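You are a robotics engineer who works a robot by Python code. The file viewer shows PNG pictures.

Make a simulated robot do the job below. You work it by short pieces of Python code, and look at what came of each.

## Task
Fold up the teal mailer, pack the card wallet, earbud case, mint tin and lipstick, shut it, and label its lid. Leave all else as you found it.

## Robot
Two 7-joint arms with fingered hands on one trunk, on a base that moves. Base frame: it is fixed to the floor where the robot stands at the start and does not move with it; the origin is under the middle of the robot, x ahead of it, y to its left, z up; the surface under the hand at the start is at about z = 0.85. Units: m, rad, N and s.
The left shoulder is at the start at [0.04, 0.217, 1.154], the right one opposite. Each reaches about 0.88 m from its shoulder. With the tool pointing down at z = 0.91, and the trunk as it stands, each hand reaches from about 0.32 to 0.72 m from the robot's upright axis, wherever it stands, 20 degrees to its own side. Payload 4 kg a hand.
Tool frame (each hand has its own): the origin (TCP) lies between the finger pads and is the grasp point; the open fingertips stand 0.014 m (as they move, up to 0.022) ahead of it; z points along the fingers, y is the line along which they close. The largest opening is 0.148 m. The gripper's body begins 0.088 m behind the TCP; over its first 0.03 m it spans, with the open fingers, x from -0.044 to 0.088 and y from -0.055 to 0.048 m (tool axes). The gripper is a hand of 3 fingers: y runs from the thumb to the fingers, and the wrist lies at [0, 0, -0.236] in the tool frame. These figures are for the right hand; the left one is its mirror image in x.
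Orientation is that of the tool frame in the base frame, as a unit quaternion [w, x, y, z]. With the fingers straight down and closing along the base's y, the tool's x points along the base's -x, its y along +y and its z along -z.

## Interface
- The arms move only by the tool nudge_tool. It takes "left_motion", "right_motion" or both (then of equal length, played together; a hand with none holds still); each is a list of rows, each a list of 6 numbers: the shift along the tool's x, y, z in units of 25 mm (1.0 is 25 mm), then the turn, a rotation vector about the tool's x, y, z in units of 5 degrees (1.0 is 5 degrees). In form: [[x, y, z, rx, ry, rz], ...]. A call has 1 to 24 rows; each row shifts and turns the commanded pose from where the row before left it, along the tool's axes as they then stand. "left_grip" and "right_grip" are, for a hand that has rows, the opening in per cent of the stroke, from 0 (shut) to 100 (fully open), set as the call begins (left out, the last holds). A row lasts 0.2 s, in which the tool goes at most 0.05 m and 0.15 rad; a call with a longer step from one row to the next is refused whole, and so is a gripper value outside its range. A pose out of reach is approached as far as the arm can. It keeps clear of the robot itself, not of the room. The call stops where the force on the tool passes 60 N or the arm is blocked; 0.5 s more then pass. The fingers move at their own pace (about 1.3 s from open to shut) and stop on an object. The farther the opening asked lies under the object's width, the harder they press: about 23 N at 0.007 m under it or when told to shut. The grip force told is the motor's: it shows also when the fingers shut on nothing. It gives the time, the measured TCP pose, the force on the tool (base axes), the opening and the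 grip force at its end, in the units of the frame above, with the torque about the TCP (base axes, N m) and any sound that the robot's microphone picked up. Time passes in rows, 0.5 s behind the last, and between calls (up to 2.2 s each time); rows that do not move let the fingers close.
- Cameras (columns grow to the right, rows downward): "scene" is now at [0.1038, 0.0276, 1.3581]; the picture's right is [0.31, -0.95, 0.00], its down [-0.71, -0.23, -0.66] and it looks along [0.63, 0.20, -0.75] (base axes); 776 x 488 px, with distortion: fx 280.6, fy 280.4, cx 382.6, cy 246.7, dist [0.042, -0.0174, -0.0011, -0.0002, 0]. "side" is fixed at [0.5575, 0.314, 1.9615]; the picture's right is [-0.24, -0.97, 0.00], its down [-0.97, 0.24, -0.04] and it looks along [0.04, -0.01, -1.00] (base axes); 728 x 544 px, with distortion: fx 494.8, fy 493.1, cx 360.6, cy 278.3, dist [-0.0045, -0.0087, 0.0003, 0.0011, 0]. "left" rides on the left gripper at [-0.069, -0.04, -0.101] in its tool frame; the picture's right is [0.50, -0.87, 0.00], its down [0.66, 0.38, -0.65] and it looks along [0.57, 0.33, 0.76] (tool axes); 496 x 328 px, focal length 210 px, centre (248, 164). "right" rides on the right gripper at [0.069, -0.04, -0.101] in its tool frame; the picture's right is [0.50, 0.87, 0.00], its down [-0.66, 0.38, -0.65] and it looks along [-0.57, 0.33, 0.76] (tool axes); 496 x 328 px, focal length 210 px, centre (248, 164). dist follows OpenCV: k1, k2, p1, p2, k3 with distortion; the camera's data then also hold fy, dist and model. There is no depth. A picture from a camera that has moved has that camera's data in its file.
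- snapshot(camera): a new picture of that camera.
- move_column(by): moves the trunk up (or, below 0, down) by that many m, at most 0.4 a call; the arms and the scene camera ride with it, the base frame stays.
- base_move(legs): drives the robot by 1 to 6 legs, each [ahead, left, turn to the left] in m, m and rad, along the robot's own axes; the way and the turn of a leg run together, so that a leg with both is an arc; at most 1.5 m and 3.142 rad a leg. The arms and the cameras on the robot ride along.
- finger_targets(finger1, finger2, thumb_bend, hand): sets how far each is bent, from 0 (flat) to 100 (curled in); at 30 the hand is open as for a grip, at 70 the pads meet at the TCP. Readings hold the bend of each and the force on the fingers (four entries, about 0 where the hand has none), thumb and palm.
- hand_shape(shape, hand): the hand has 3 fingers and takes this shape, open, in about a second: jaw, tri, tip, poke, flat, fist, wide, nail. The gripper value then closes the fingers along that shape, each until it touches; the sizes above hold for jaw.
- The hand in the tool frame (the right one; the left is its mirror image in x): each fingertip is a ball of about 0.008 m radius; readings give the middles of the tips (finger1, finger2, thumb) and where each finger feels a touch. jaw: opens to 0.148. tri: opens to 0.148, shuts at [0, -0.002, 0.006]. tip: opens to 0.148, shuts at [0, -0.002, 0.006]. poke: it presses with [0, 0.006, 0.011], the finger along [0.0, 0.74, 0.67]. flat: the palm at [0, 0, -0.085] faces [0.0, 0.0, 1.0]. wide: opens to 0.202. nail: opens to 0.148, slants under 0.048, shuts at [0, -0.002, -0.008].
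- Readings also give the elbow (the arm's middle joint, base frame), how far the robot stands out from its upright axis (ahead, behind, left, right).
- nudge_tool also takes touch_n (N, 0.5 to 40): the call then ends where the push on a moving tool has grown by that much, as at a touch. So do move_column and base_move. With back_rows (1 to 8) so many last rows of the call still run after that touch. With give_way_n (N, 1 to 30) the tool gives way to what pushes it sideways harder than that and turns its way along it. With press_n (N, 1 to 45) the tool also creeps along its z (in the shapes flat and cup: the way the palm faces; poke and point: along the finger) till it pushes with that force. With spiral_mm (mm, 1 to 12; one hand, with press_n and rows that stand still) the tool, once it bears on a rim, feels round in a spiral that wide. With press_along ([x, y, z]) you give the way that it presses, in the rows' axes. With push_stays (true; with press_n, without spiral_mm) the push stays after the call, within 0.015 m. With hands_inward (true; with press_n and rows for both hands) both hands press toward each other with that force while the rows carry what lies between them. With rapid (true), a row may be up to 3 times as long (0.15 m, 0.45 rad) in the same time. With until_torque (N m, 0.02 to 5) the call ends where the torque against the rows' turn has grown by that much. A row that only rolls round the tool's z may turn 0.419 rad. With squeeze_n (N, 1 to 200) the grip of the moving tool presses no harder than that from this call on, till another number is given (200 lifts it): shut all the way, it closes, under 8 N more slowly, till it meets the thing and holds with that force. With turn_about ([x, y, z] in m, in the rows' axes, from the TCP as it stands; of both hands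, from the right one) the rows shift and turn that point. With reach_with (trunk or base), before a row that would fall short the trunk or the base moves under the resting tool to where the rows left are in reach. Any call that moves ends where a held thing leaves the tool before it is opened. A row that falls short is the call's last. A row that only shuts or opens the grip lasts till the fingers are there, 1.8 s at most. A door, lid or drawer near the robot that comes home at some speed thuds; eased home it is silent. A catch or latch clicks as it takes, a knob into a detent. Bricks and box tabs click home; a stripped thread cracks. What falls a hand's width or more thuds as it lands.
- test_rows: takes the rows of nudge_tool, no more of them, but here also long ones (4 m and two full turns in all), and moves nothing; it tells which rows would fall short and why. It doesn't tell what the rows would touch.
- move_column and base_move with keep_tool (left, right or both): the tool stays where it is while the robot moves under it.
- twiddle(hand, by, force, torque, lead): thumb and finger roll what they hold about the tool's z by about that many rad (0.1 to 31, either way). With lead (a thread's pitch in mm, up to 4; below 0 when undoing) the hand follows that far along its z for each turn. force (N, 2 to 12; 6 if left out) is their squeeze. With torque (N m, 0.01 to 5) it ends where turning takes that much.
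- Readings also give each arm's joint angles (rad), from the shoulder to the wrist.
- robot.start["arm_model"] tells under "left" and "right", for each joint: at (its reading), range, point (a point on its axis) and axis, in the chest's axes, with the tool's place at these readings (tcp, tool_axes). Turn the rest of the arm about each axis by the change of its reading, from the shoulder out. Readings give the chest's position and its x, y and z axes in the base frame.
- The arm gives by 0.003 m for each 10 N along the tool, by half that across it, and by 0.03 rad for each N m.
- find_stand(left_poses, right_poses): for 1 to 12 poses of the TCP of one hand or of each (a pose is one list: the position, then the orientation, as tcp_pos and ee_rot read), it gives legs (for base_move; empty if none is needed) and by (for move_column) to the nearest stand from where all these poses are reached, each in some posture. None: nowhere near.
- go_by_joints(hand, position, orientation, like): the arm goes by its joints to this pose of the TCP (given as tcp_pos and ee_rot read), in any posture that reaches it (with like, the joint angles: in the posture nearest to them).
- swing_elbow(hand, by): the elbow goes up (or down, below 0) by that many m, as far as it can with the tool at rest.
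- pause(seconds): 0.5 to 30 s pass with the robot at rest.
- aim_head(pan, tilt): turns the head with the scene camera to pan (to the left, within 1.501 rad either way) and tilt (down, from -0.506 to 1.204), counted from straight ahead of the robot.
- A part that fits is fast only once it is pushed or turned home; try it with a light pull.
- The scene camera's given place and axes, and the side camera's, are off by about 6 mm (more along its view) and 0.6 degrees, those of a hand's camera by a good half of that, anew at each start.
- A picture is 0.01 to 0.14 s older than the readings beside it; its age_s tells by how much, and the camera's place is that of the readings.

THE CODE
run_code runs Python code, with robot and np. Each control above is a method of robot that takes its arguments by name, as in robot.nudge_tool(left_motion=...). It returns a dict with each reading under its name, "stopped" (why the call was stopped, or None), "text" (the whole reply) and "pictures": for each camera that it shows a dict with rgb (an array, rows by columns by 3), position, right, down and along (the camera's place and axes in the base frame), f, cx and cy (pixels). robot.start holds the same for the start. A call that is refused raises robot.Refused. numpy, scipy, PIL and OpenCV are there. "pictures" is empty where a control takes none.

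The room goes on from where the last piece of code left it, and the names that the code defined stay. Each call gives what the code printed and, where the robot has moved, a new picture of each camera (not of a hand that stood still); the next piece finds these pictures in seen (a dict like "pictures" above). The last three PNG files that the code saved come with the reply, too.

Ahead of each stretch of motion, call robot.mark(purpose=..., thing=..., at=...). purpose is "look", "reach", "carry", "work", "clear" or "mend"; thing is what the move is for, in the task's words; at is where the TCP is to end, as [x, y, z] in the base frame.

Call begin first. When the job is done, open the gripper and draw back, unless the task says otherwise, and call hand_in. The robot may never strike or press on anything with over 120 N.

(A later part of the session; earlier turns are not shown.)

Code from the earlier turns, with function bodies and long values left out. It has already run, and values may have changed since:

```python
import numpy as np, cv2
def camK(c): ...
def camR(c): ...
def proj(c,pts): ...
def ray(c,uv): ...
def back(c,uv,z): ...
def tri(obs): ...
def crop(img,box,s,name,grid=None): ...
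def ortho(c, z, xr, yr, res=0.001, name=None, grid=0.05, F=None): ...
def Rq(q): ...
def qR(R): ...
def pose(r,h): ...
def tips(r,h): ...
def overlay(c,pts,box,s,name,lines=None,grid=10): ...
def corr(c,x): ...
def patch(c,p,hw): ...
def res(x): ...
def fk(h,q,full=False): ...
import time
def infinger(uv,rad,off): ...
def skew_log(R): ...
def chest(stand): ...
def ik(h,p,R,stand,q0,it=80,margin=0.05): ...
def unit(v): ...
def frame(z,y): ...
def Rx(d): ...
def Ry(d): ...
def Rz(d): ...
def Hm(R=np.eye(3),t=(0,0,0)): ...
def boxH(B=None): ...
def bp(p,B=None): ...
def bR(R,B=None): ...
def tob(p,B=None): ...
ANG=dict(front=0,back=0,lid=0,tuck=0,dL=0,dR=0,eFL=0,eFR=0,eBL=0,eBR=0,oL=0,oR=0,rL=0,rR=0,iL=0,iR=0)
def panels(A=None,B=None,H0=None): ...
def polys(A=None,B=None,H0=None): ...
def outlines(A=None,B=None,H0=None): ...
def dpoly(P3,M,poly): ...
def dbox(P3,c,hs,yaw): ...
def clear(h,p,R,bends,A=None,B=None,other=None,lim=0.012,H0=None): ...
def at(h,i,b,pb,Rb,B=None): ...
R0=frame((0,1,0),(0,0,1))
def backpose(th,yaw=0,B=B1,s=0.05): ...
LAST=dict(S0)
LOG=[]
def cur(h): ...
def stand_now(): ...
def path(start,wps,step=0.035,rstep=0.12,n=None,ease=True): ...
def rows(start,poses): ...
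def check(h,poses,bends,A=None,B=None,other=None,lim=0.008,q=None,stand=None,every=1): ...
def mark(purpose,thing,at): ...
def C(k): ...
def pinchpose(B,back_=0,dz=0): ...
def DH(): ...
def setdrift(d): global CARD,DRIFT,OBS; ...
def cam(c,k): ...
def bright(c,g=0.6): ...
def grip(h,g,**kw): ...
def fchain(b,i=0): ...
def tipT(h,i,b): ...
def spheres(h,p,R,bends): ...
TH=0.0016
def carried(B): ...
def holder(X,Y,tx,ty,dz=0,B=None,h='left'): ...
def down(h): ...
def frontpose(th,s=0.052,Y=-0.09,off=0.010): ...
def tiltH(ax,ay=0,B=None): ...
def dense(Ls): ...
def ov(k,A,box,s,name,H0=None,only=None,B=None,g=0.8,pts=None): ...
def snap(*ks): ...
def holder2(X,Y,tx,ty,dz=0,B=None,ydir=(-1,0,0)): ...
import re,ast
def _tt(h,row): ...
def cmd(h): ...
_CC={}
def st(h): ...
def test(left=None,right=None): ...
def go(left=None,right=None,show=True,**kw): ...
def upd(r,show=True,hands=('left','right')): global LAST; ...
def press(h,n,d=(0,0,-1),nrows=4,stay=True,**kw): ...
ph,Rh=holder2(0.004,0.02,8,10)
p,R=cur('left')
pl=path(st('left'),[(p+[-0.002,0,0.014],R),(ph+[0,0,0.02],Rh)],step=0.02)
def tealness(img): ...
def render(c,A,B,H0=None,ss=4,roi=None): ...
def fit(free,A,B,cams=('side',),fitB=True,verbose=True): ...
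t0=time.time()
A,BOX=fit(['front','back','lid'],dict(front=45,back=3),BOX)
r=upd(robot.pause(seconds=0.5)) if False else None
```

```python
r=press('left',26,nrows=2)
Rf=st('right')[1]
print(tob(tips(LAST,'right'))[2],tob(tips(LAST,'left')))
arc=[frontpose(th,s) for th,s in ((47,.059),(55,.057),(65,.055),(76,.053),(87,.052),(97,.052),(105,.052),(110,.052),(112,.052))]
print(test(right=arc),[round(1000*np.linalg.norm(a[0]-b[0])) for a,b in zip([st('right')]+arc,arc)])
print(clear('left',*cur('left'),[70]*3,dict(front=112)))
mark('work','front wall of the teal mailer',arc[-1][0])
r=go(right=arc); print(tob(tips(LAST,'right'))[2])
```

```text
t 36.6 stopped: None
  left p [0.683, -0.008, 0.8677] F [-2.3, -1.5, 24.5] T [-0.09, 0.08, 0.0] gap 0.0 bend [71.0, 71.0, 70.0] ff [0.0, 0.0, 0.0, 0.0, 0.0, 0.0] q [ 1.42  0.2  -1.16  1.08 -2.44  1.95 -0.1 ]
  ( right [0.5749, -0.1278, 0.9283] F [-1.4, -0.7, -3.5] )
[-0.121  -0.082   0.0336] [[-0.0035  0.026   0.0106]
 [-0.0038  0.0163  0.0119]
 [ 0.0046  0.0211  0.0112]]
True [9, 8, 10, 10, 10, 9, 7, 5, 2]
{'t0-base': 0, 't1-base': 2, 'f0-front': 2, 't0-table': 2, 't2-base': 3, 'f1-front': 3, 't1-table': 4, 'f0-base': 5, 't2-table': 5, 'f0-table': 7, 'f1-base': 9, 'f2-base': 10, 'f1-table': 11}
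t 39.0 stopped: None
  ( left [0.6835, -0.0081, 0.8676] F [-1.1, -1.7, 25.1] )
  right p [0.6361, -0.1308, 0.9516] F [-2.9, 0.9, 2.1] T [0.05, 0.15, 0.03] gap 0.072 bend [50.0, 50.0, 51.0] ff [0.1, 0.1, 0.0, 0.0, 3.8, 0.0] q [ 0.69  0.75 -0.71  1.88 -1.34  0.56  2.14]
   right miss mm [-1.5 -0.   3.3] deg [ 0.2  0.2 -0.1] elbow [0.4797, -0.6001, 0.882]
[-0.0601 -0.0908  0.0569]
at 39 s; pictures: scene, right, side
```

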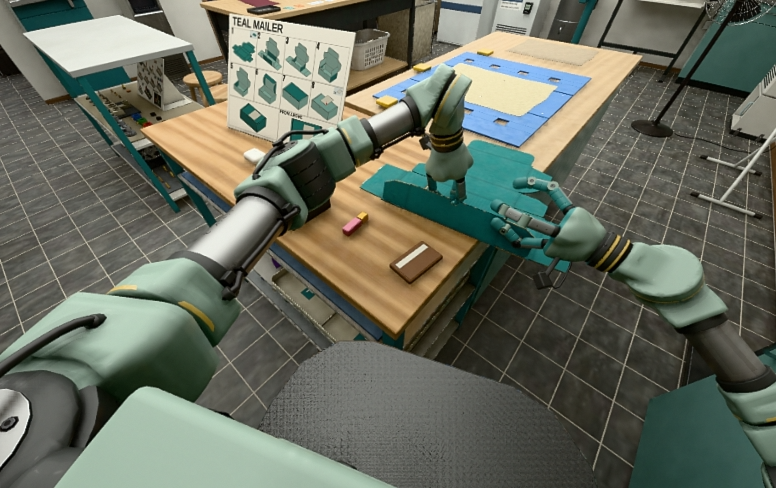

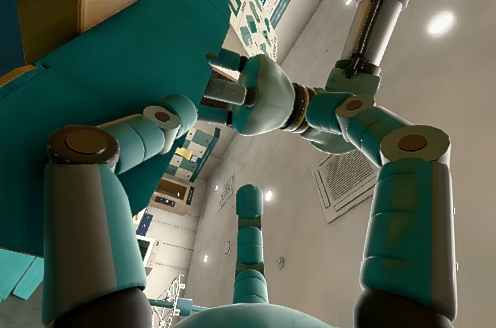

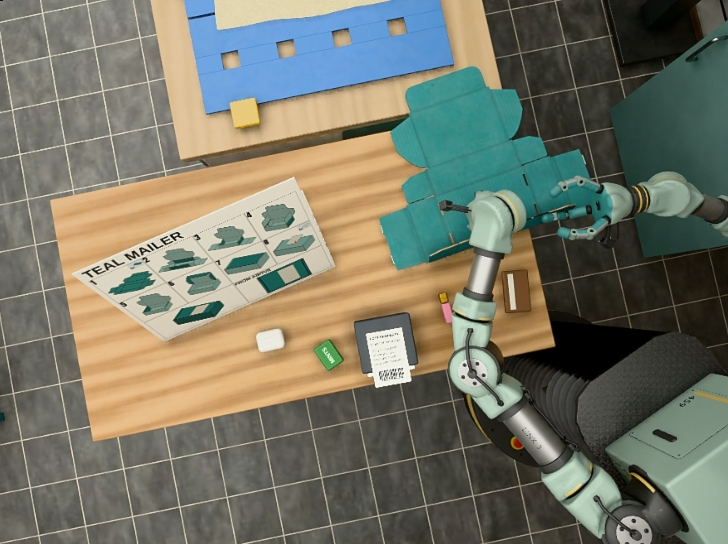

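```python
A,B_=fit(['front'],dict(front=110),BOX,cams=('side',))
ov('right',A,(0,0,340,328),3,'a.png',only=('front','eFR','eFL','base','oR','iR'),g=0.55)
pr=[frontpose(th,0.053,Y) for th,Y in ((106,-.09),(96,-.09),(84,-.091),(73,-.094),(66,-.098))]
mark('clear','front wall of the teal mailer',pr[-1][0])
r=go(right=pr)
```

```text
box [ 0.6877 -0.0298  5.2538] {'front': 110.0}
t 41.5 stopped: None
  ( left [0.6835, -0.0081, 0.8676] F [-1.9, -1.4, 24.5] )
  right p [0.5976, -0.1419, 0.9399] F [-1.0, -0.3, -0.8] T [0.04, 0.01, -0.02] gap 0.0734 bend [50.0, 50.0, 50.0] ff [0.1, 0.1, 0.0, 0.1, 1.1, 0.0] q [ 0.62  0.82 -0.74  2.03 -1.4   0.45  2.25]
   right miss mm [ 0.1  0.3 -0.8] deg [-0.1  0.2 -0.2] elbow [0.4646, -0.6228, 0.8798]
at 42 s; pictures: scene, right, side, a.png
```

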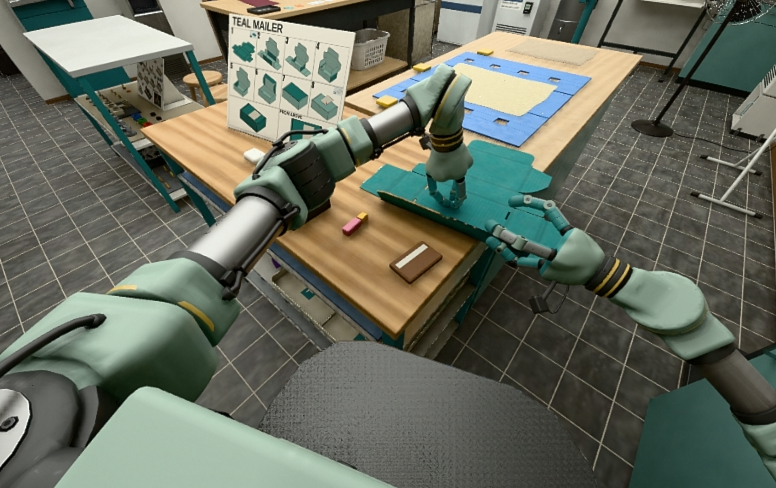

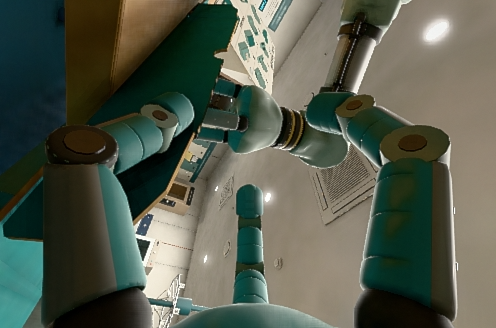

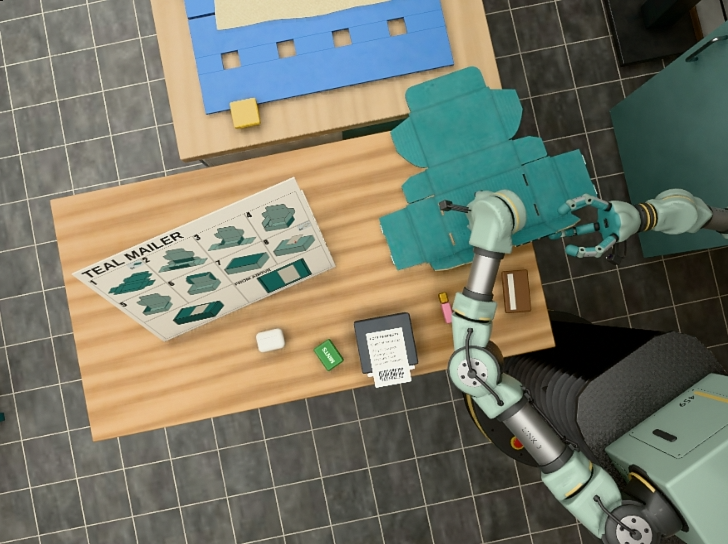

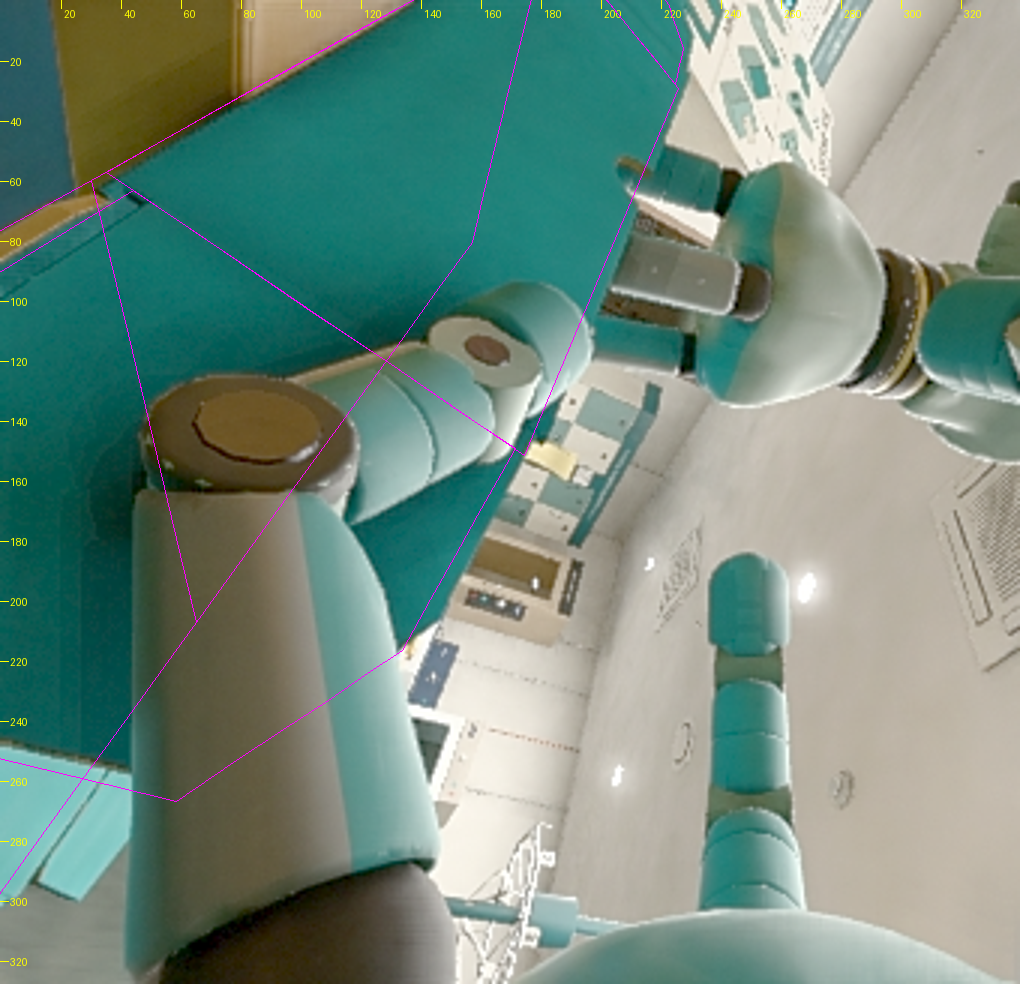

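```python
A,B_=fit(['front'],dict(front=90),BOX,cams=('side',))
snap('left')
ov('right',A,(0,0,340,328),3,'a.png',only=('front','eFR','eFL','base','oR','iR'),g=0.55)
ov('left',A,(0,0,496,328),2.6,'b.png')
ov('side',A,(370,130,620,300),5,'c.png')
```

```text
box [ 0.6881 -0.0301  5.386 ] {'front': 63.5}
at 42 s; pictures: a.png, b.png, c.png
```

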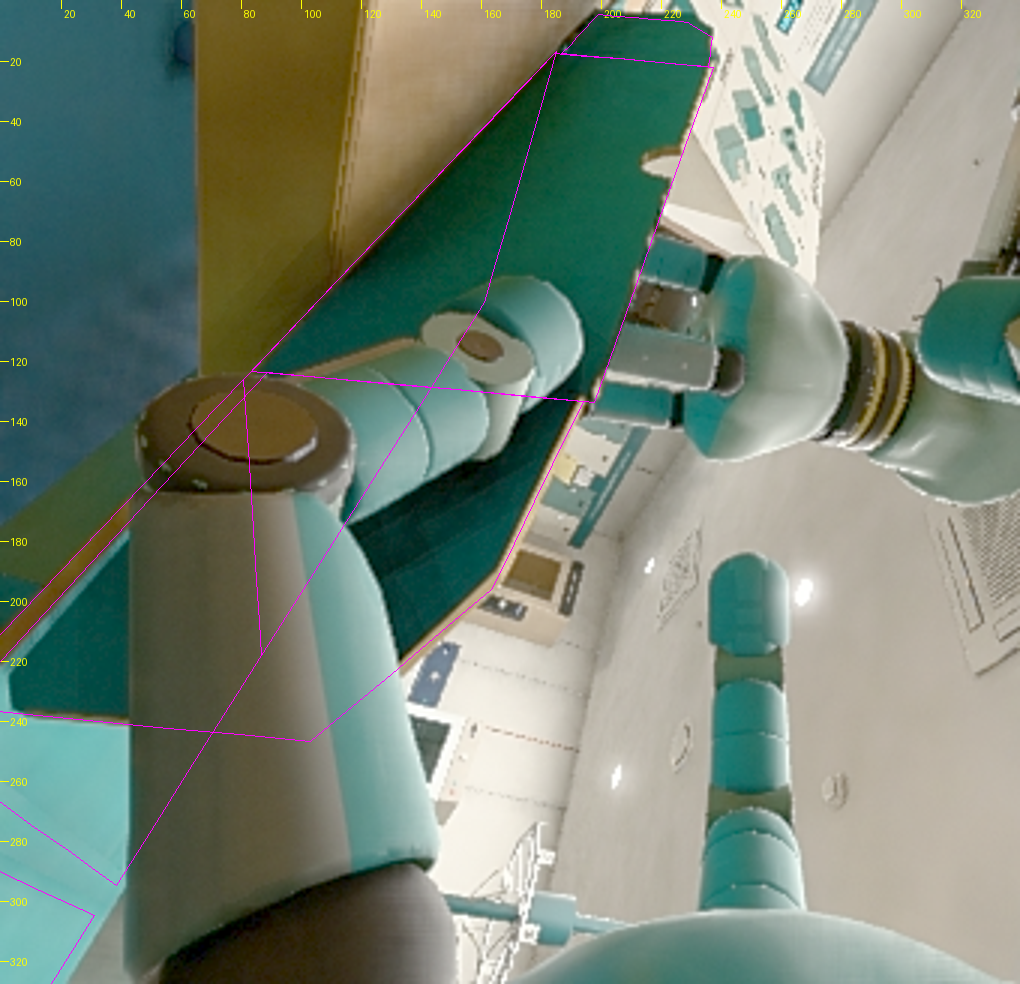

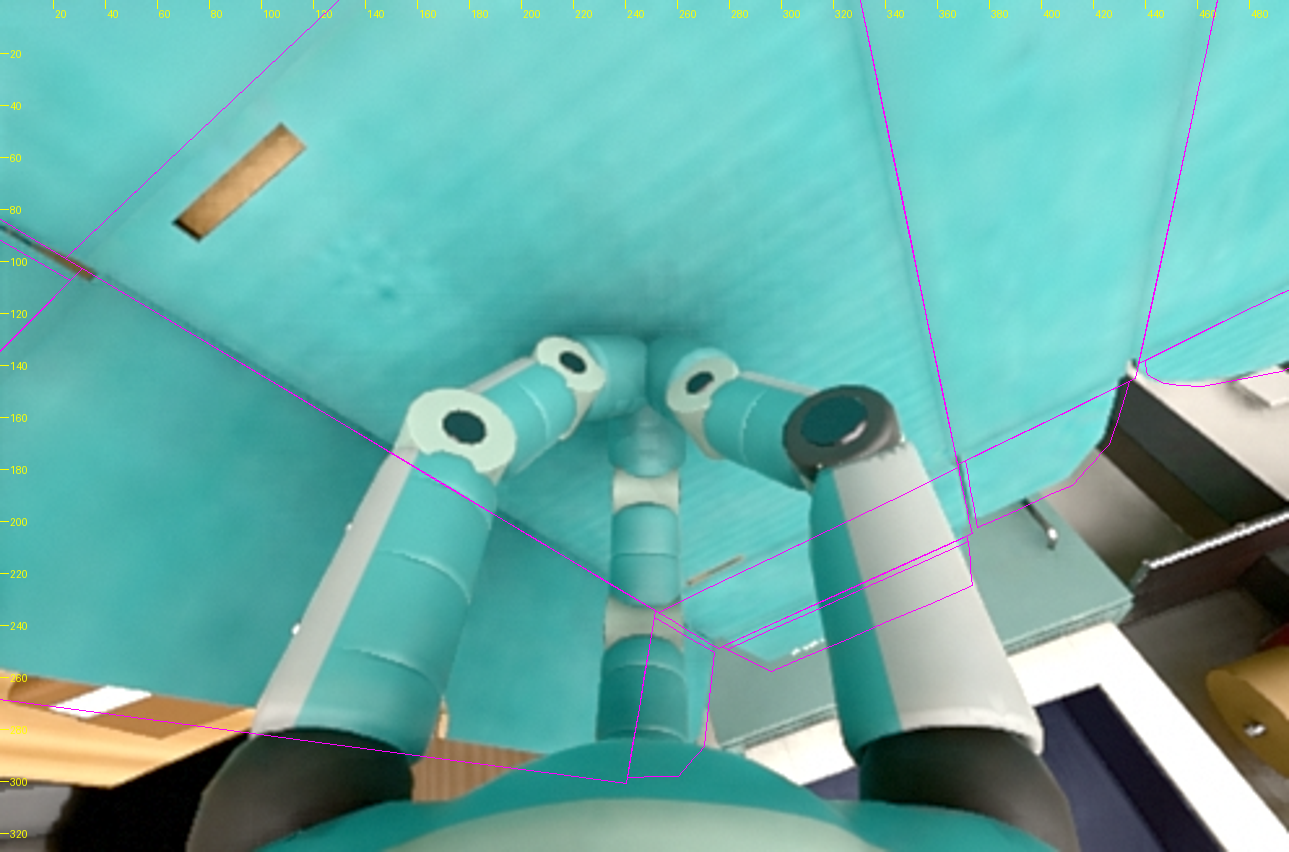

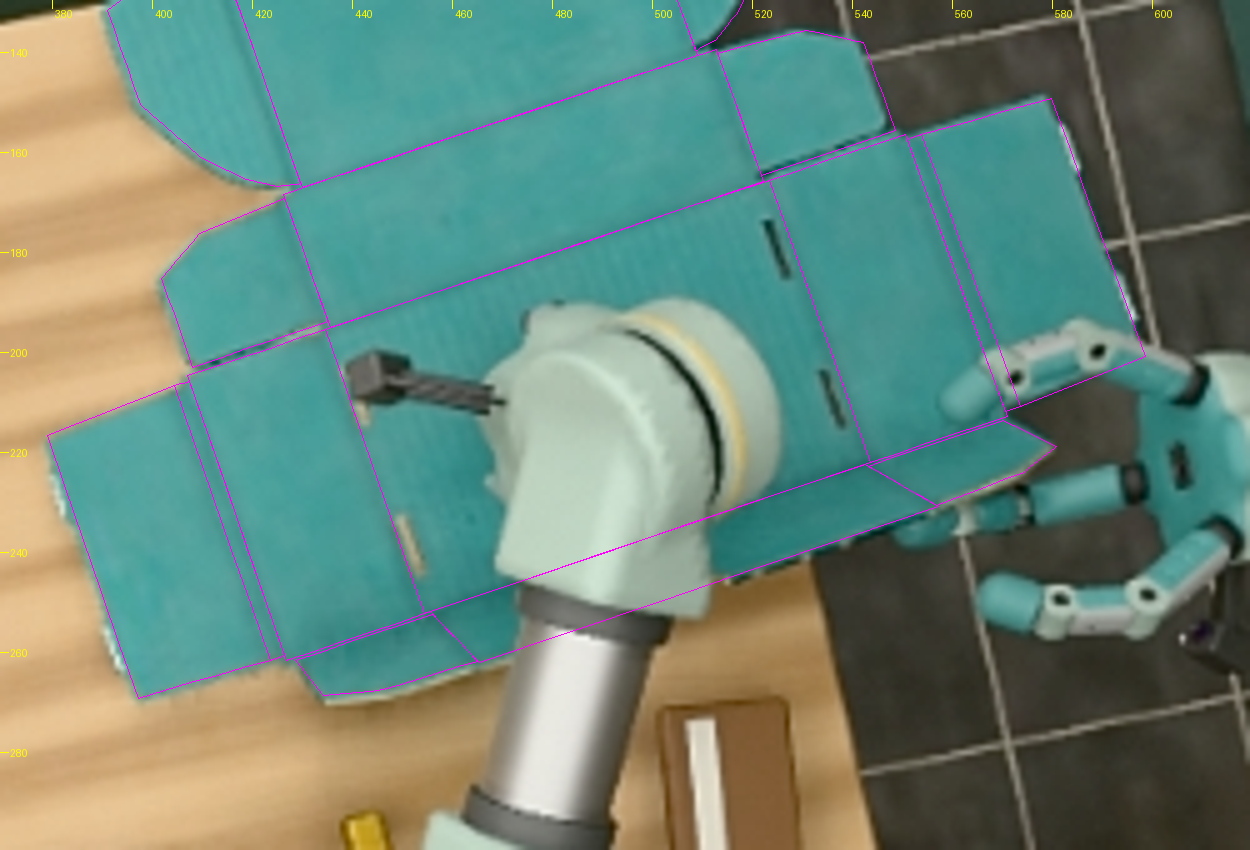

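```python
BOX=B_
pr=[frontpose(th,0.052,Y) for th,Y in ((58,-.097),(48,-.095),(40,-.093),(35,-.092))]
r=go(right=pr)
snap('side','right'); A,B_=fit(['front'],dict(front=50),BOX,cams=('side',))
ov('right',A,(0,0,340,328),3,'a.png',only=('front','eFR','eFL','base','oR','iR'),g=0.55)
```

```text
t 42.9 stopped: None
  ( left [0.6835, -0.0081, 0.8676] F [-0.3, -0.4, 24.3] )
  right p [0.5799, -0.1403, 0.9185] F [0.9, 0.0, 0.1] T [0.01, -0.01, 0.01] gap 0.074 bend [50.0, 50.0, 50.0] ff [0.1, 0.0, 0.0, 0.1, 0.0, 0.0] q [ 0.56  0.81 -0.77  2.06 -1.42  0.4   2.24]
   right miss mm [-0.2 -1.6  0.5] deg [-0.1  0.  -0.2] elbow [0.4514, -0.6248, 0.8689]
box [ 0.6882 -0.0299  5.3876] {'front': 53.3}
at 43 s; pictures: scene, right, side, a.png
```

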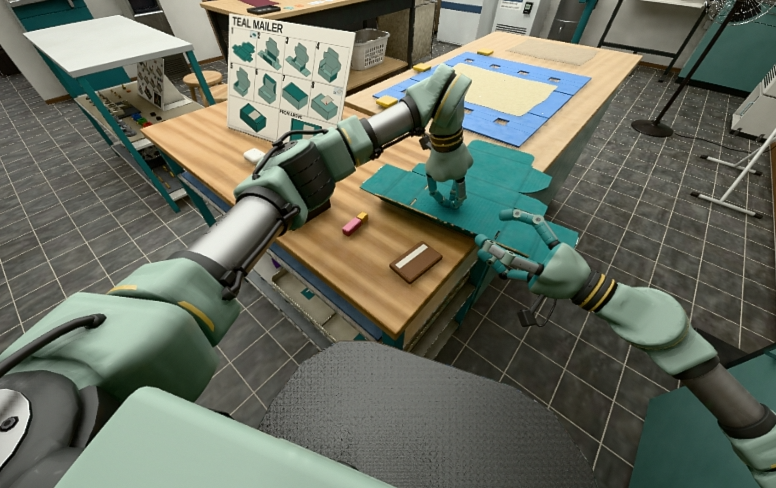

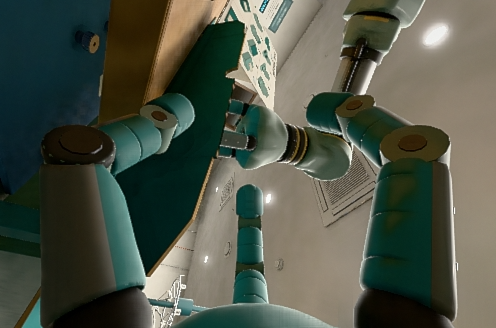

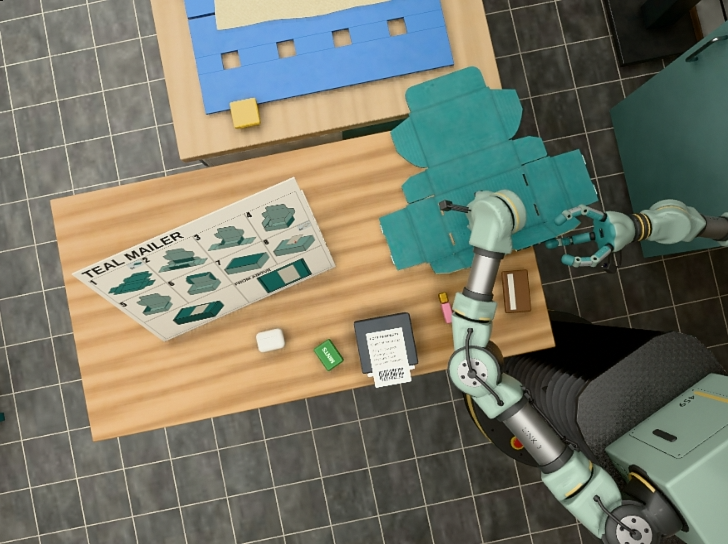

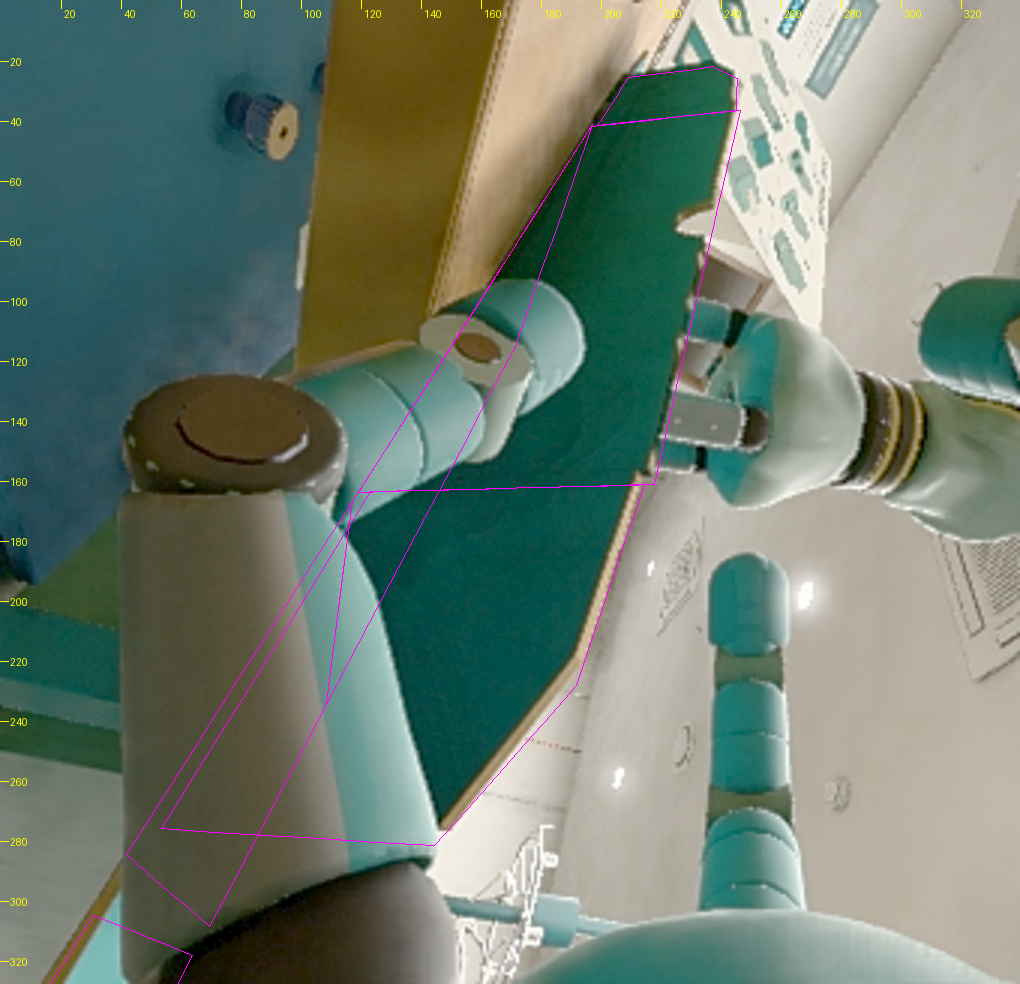

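```python
BOX=B_
ph,Rh=holder2(0.042,0.035,17,12)
def frontpose2(th,s=0.052,Y=-0.085,off=0.010):
    t=np.radians(th); pb=np.array([-.0685-s*np.cos(t)-off*np.sin(t),Y,.001+s*np.sin(t)-off*np.cos(t)])
    R=bR(Rx(-np.interp(th,[60,150],[0,38]))@Rz(-8)@R0)
    return bp(pb)-R@tipT('right',2,50),R
arc=[frontpose2(th,0.052,Y) for th,Y in ((42,-.09),(52,-.088),(64,-.085),(76,-.083),(88,-.082),(100,-.082),(112,-.082),(123,-.082),(133,-.082),(141,-.082),(147,-.082),(150,-.082))]
for th,(p,R) in list(zip((52,52,64,76,88,100,112,123,133,141,147,150),arc))[2::2]+[(150,arc[-1])]:
    print(th,clear('right',p,R,[50]*3,dict(front=th),other=('left',ph,Rh,[70]*3),lim=0.015),{k:v for k,v in clear('left',ph,Rh,[70]*3,dict(front=th),lim=0.015).items() if 'front' in k})
p,R=cur('left')
pl=path(st('left'),[(p+[0.002,0,0.006],R),(ph+[-0.004,0,0.007],Rh),(ph+[0,0,0.002],Rh)],step=0.02)
print(len(pl),test(left=pl),test(right=arc))
```

```text
64 {'t2-front': 1, 'f2-front': 2, 'f2-eFR': 4, 't2-eFR': 13} {}
88 {'t2-front': 1, 'f2-front': 1, 'f2-eFR': 4} {}
112 {'t2-front': 1, 'f2-front': 2, 'f2-eFR': 5} {}
133 {'t2-front': 1, 'f2-front': 3, 'f2-eFR': 7} {}
147 {'t2-front': 1, 'f2-front': 4, 'f2-eFR': 9} {'f0-front': 13}
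150 {'t2-front': 1, 'f2-front': 4, 'f2-eFR': 9} {'f0-front': 12}
4 True True
at 43 s; pictures: scene, side
```

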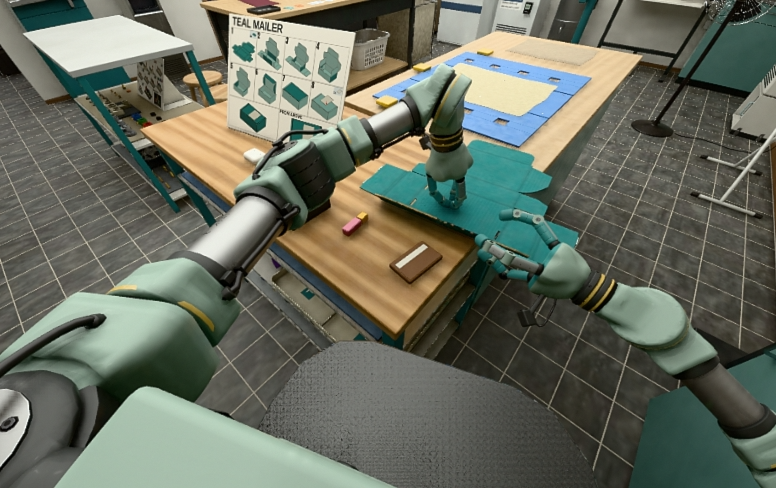

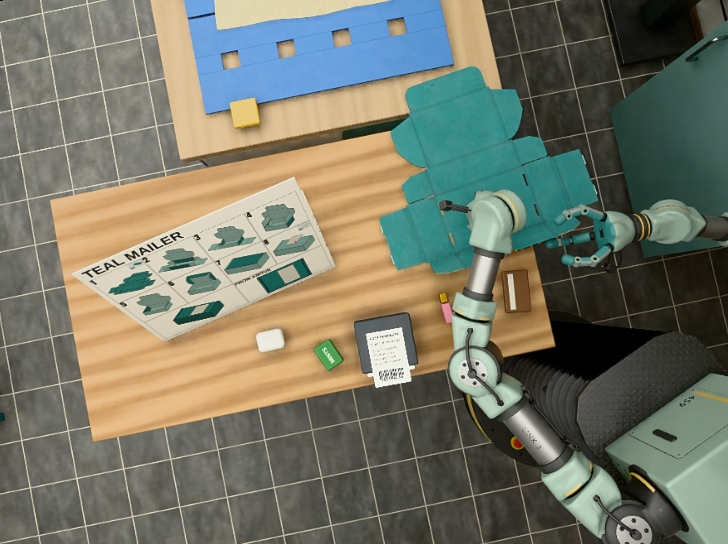

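```python
pl=path(st('left'),[(p+[0.001,0,0.006],R),(ph+[-0.004,0,0.007],Rh),(ph+[0,0,0.002],Rh)],n=6)
mark('reach','base of the teal mailer',ph)
r=go(left=pl,show=False)
r=press('left',18,nrows=4)
mark('work','front wall of the teal mailer',arc[-1][0])
r=go(right=arc); print(tob(tips(LAST,'right'))[2])
r=upd(robot.pause(seconds=1.5),hands=['right'])
```

```text
t 45.7 stopped: None
  left p [0.7238, 0.0089, 0.8682] F [-3.0, 0.1, 18.7] T [-0.03, 0.02, -0.03] gap 0.0 bend [71.0, 71.0, 70.0] ff [0.0, 0.0, 0.0, 0.0, 0.0, 0.0] q [ 1.38  0.19 -1.1   1.02 -2.47  1.78 -0.04]
  ( right [0.5781, -0.1388, 0.9175] F [-0.6, -0.2, 0.2] )
t 48.6 stopped: None
  ( left [0.7254, 0.0082, 0.867] F [3.8, -0.2, 17.6] )
  right p [0.6618, -0.0906, 0.929] F [-7.8, -2.0, 4.5] T [-0.16, 0.31, -0.16] gap 0.0716 bend [50.0, 50.0, 51.0] ff [0.0, 0.1, 0.0, 0.1, 9.4, 0.0] q [ 1.32  0.67 -1.21  1.74 -1.89  1.04  2.61]
   right miss mm [-2.8  1.1  3.7] deg [ 0.   0.7 -0.3] elbow [0.5634, -0.5373, 1.0153]
[-0.0313 -0.08    0.0418]
t 50.2 stopped: None
  ( left [0.7254, 0.0083, 0.867] F [3.7, -1.9, 17.4] )
  right p [0.6642, -0.0893, 0.9326] F [-7.2, 1.1, 9.4] T [-0.15, 0.29, -0.16] gap 0.0742 bend [50.0, 50.0, 50.0] ff [0.0, 0.0, 0.0, 0.0, 11.5, 0.0] q [ 1.32  0.67 -1.21  1.74 -1.89  1.04  2.61]
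at 50 s; pictures: scene, right, left, side
```

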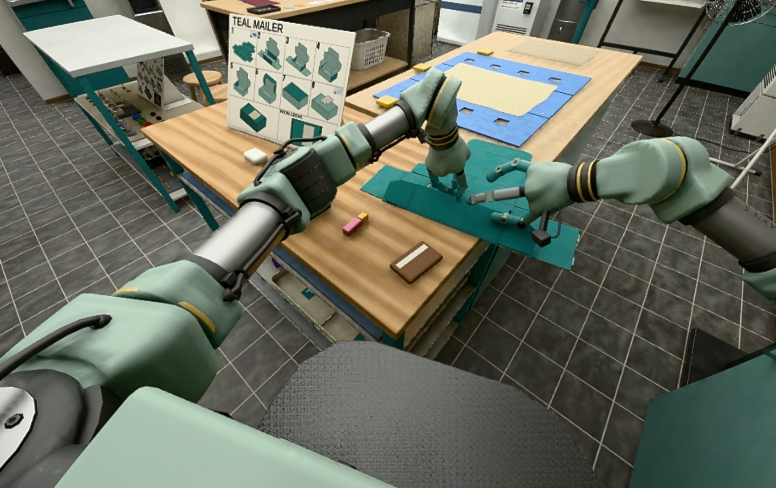

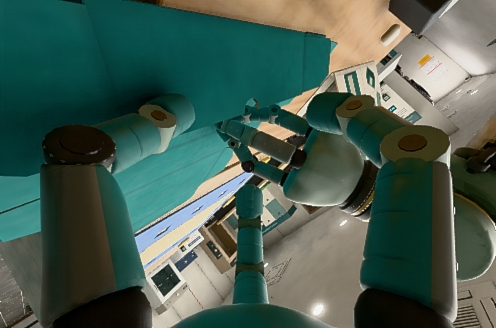

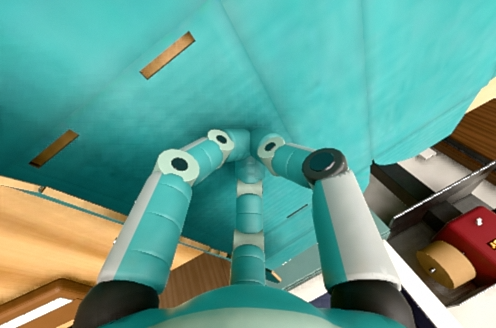

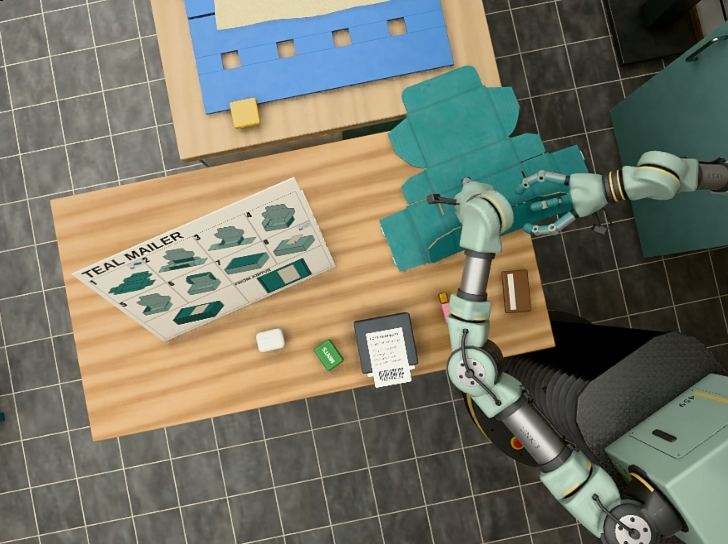

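```python
A,B_=fit(['front'],dict(front=138),BOX,cams=('side',))
ov('right',dict(front=137),(0,0,400,328),3,'a.png',only=('front','eFR','eFL','base','oR','iR'),g=0.55,B=B_)
ov('left',dict(front=137),(0,0,496,328),2.6,'b.png',B=B_)
BOX=B_; print(tob(tips(LAST,'right'))[2])
pr=[frontpose2(th,0.053,Y) for th,Y in ((140,-.082),(128,-.082),(114,-.083),(100,-.084),(86,-.086),(73,-.09),(62,-.094),(56,-.097))]
mark('clear','front wall of the teal mailer',pr[-1][0])
r=go(right=pr)
snap('side','right'); A,B_=fit(['front'],dict(front=75),BOX,cams=('side',))
ov('right',A,(0,0,340,328),3,'c.png',only=('front','eFR','eFL','base','oR','iR'),g=0.55,B=B_)
```

```text
box [ 0.6911 -0.031   7.1632] {'front': 138.0}
[-0.0342 -0.0771  0.0431]
t 52.4 stopped: None
  ( left [0.7256, 0.0083, 0.867] F [1.0, -0.5, 18.2] )
  right p [0.5988, -0.1472, 0.9343] F [0.4, -0.1, 0.6] T [0.02, 0.0, -0.01] gap 0.0741 bend [50.0, 50.0, 50.0] ff [0.0, 0.0, 0.1, 0.1, 0.1, 0.0] q [ 0.6   0.8  -0.7   1.98 -1.28  0.55  2.07]
   right miss mm [ 1.3 -0.7 -0.4] deg [ 0.2  0.1 -0.1] elbow [0.4624, -0.6231, 0.8757]
box [ 0.6916 -0.0311  7.1933] {'front': 77.5}
at 52 s; pictures: scene, right, side, a.png, b.png, c.png
```

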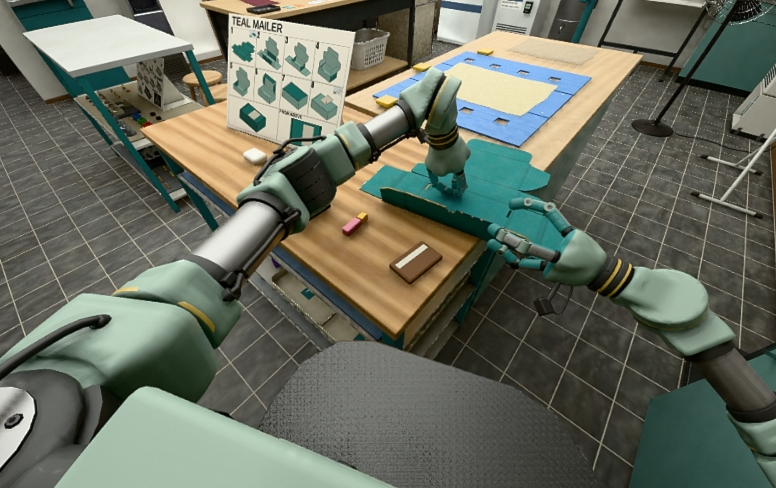

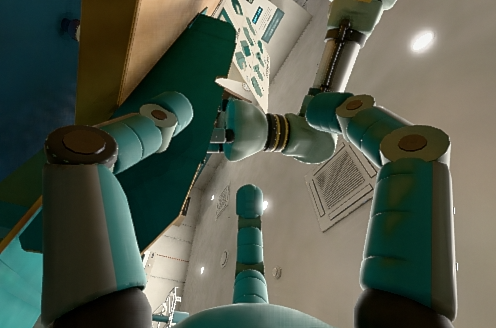

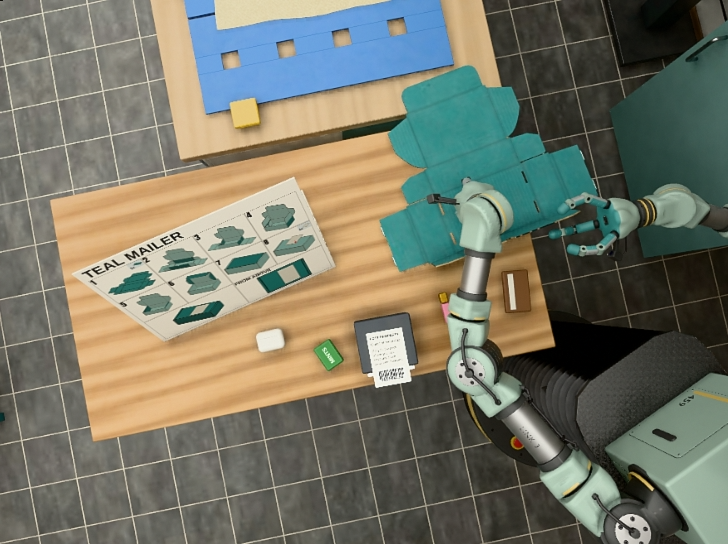

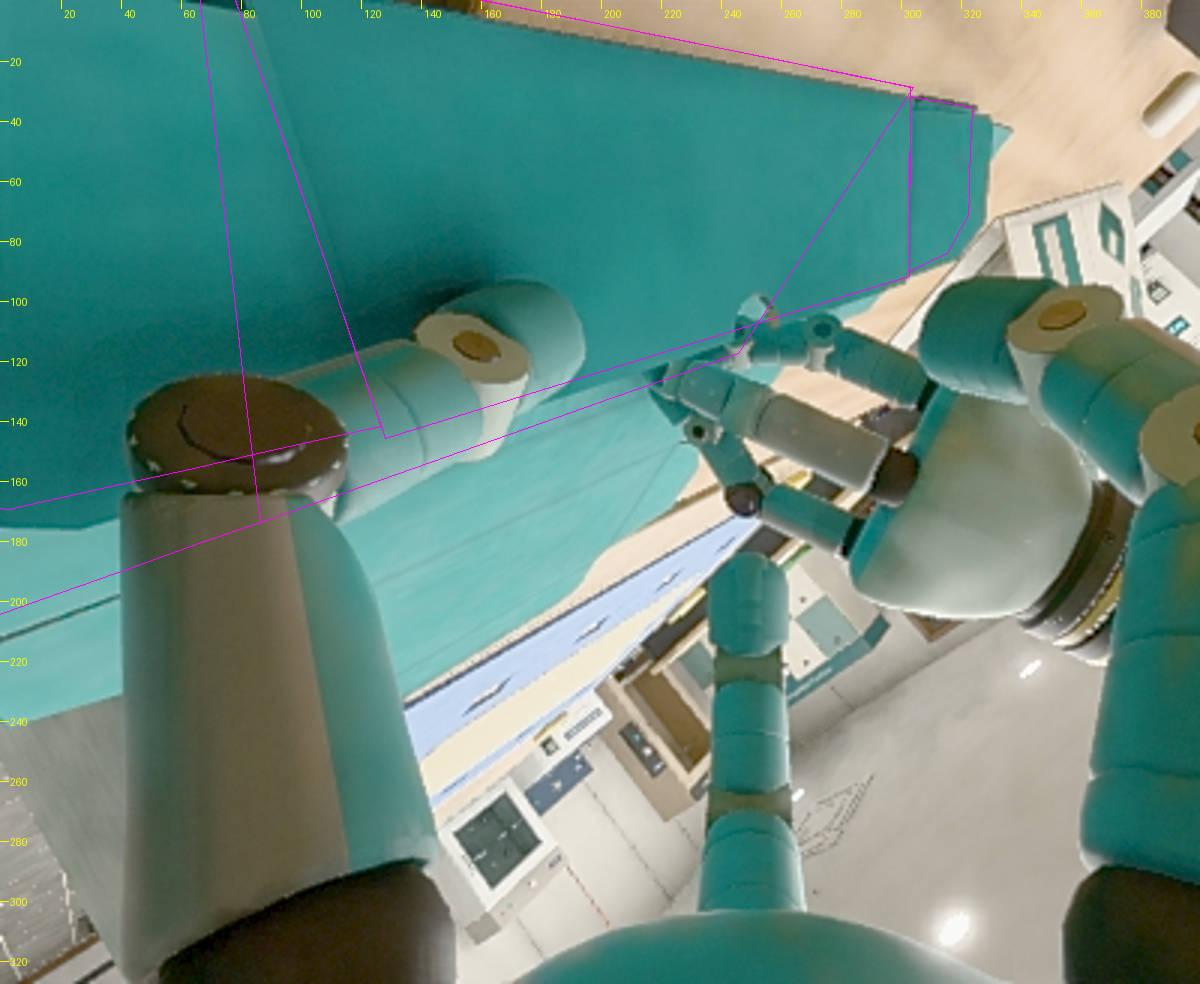

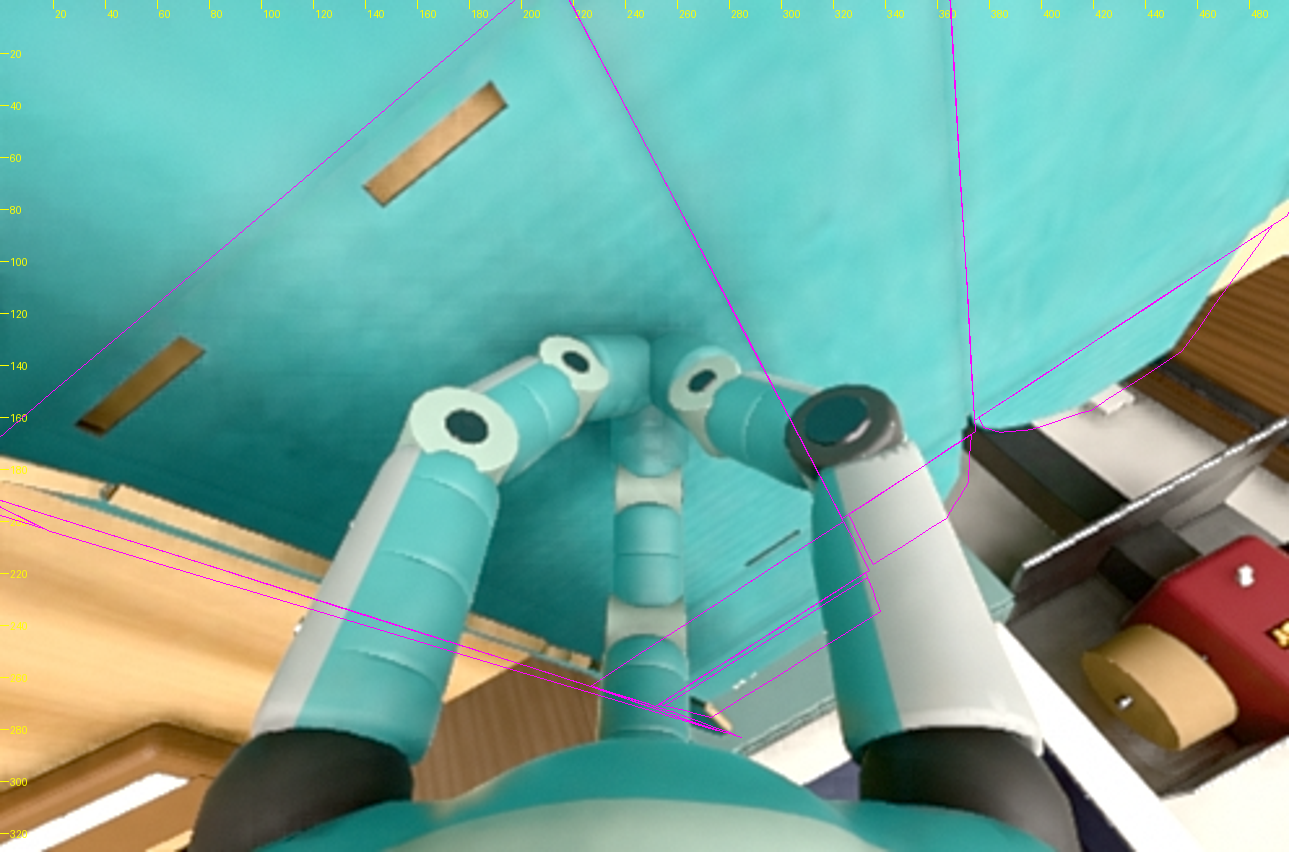

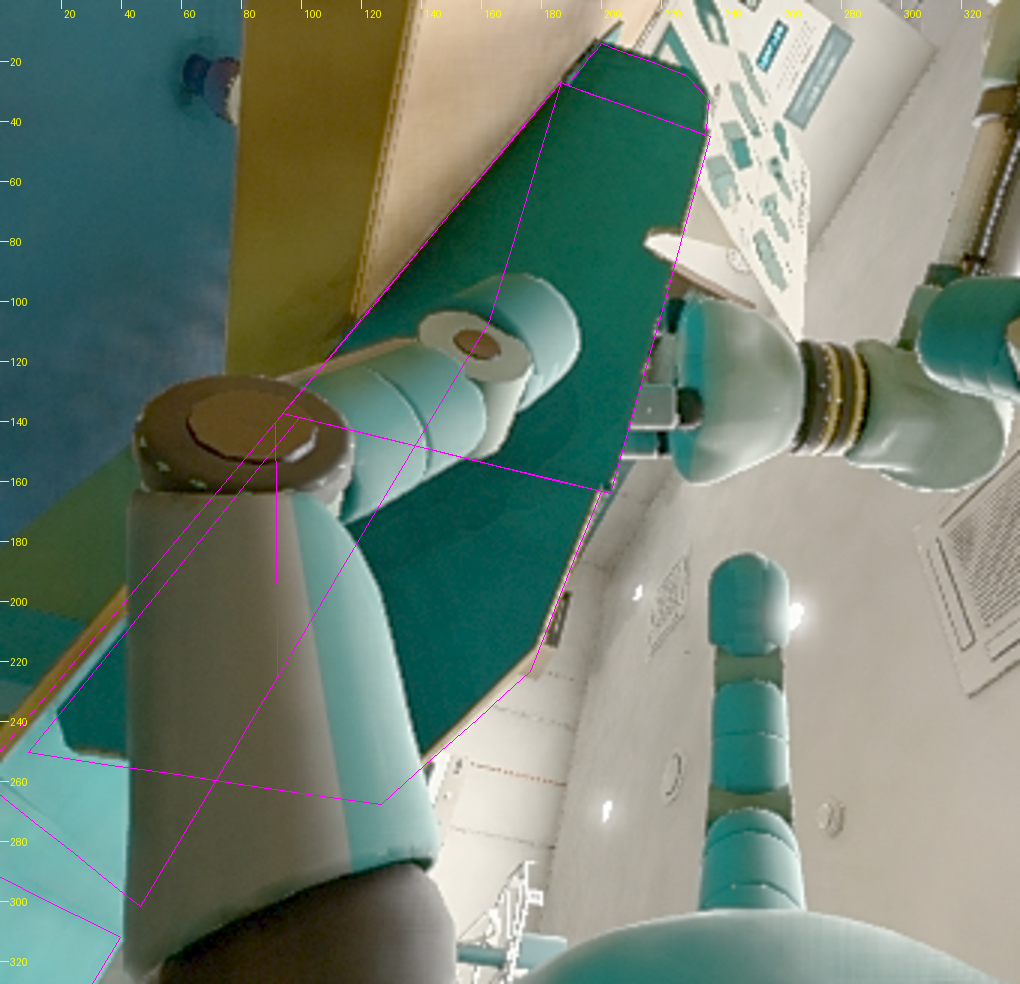

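```python
BOX=B_; ANG['front']=77.5
def mind(h,p,R,bends,A,names,B=None):
    S,N=spheres(h,p,R,bends); Pn=panels(A,B)
    return min((dpoly(S[:,:3],*Pn[n])-S[:,3]-TH/2).min() for n in names)
def holder3(X,Y,tx,ty,roll,dz=0,B=None):
    z=unit([np.tan(np.radians(tx)),-np.tan(np.radians(ty)),-1]); R=bR(frame(z,(-1,0,-0.3))@Rz(roll),B)
    tp=np.array([R@tipT('left',i,70) for i in range(3)]); i=tp[:,2].argmin()
    return bp([X,Y,TH+.009+dz],B)-np.r_[tp[:,:2].mean(0),tp[i,2]],R
out=[]
for X in (-0.01,-0.02,-0.03):
  for tx in (25,32,40,47):
    for ty in (0,15,30):
      for roll in (-60,-30,0,30,60):
        p,R=holder3(X,0.02,tx,ty,roll)
        tb=next((th for th in range(110,146,2) if mind('left',p,R,[70]*3,dict(back=th),('back','lid','tuck','dL'))<0),146)
        tf=next((th for th in range(78,20,-2) if mind('left',p,R,[70]*3,dict(front=th),('front','eFL'))>0),20)
        out.append((tb,tf,X,tx,ty,roll))
for lim in (76,70,64,58):
    print(lim,sorted([o for o in out if o[1]>=lim],reverse=True)[:4])
def backpose(th,yaw,s=0.052,Y=-0.112,roll=0,off=0.0115):
    Rw=Ry(-th); pb=np.array([.0685,Y,0.001])+Rw@np.array([s,0,-off])
    return at('right',0,0,pb,Rw@Rz(-yaw)@R0@Rz(roll))
for roll in (0,30,60,-30):
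  for yaw in (10,20,30):
    q=np.array(LAST['right_joint angles']); s=''; cs_={}
    for th in (0,15,30,60,90,120,140):
        p,R=backpose(th,np.interp(th,[30,100],[yaw,0]),roll=roll); q,e=ik('right',p,R,stand_now(),q,200); s+=' %.3f'%e
        for k,v in clear('right',p,R,[0]*3,dict(back=th),lim=0.003).items(): cs_[k]=min(v,cs_.get(k,99))
    print(roll,yaw,s,np.round(q,2),{k:v for k,v in cs_.items() if k[:2] not in('f0','t0') or 'table' in k})
```

```text
76 [(124, 78, -0.01, 32, 15, 0), (124, 78, -0.01, 32, 0, 0), (124, 78, -0.02, 25, 30, 0), (122, 78, -0.01, 25, 30, 0)]
70 [(128, 70, -0.01, 40, 0, 0), (128, 70, -0.02, 32, 15, 0), (126, 72, -0.02, 32, 0, 0), (126, 72, -0.03, 25, 30, 0)]
64 [(130, 64, -0.03, 32, 15, 0), (128, 70, -0.01, 40, 0, 0), (128, 70, -0.02, 32, 15, 0), (128, 64, -0.02, 32, 30, 0)]
58 [(134, 60, -0.02, 40, 15, 0), (132, 62, -0.02, 40, 0, 0), (132, 58, -0.01, 40, 0, -30), (130, 64, -0.03, 32, 15, 0)]
0 10  0.028 0.029 0.028 0.023 0.000 0.000 0.000 [ 1.01  0.68 -0.99  1.19 -0.79  1.13 -1.16] {'t1-dR': 2, 'f1-dR': 1, 't2-table': 1}
0 20  0.000 0.004 0.009 0.019 0.000 0.000 0.000 [ 0.88  0.59 -0.67  1.19 -1.14  1.26 -1.03] {'t1-dR': 2, 'f1-dR': 1, 'palm-iR': 2}
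0 30  0.000 0.000 0.000 0.015 0.000 0.000 0.000 [ 0.84  0.54 -0.54  1.19 -1.29  1.33 -1.  ] {'palm-iR': -14, 't1-dR': 3, 'f1-dR': 1}
30 10  0.023 0.028 0.030 0.030 0.009 0.000 0.000 [ 1.09  0.66 -1.11  1.07 -0.69  1.18 -0.73] {'t2-table': 1}
30 20  0.000 0.003 0.011 0.027 0.010 0.000 0.000 [ 0.99  0.6  -0.84  1.07 -0.99  1.26 -0.62] {'palm-iR': 3, 't2-table': 1}
30 30  0.000 0.000 0.000 0.024 0.011 0.000 0.000 [ 0.94  0.56 -0.7   1.07 -1.14  1.32 -0.58] {'palm-iR': -5, 't2-table': 1}
60 10  0.013 0.019 0.025 0.031 0.016 0.000 0.000 [ 1.12  0.6  -1.14  0.92 -0.7   1.28 -0.28] {'cam-iR': -12, 't1-table': 1, 't2-table': -1}
60 20  0.000 0.000 0.007 0.028 0.017 0.000 0.000 [ 1.05  0.56 -0.92  0.92 -0.93  1.33 -0.2 ] {'cam-iR': -12, 'palm-iR': 2, 't2-table': -4, 'f2-table': 2}
60 30  0.000 0.000 0.000 0.026 0.018 0.000 0.000 [ 1.02  0.54 -0.82  0.92 -1.03  1.36 -0.17] {'cam-rR': -12, 'cam-iR': -12, 'cam-oR': -8, 'palm-iR': -2, 't2-table': -7, 'f2-table': -1}
-30 10  0.027 0.025 0.020 0.010 0.000 0.000 0.000 [ 0.89  0.66 -0.83  1.27 -0.95  1.14 -1.6 ] {}
-30 20  0.000 0.000 0.000 0.006 0.000 0.000 0.000 [ 0.77  0.54 -0.49  1.27 -1.33  1.32 -1.49] {'palm-iR': 1}
-30 30  0.000 0.000 0.000 0.003 0.000 0.000 0.000 [ 0.75  0.51 -0.43  1.27 -1.4   1.36 -1.48] {'palm-iR': -17, 'wrist-iR': -3}
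at 52 s; pictures: none, as the robot has not moved
```

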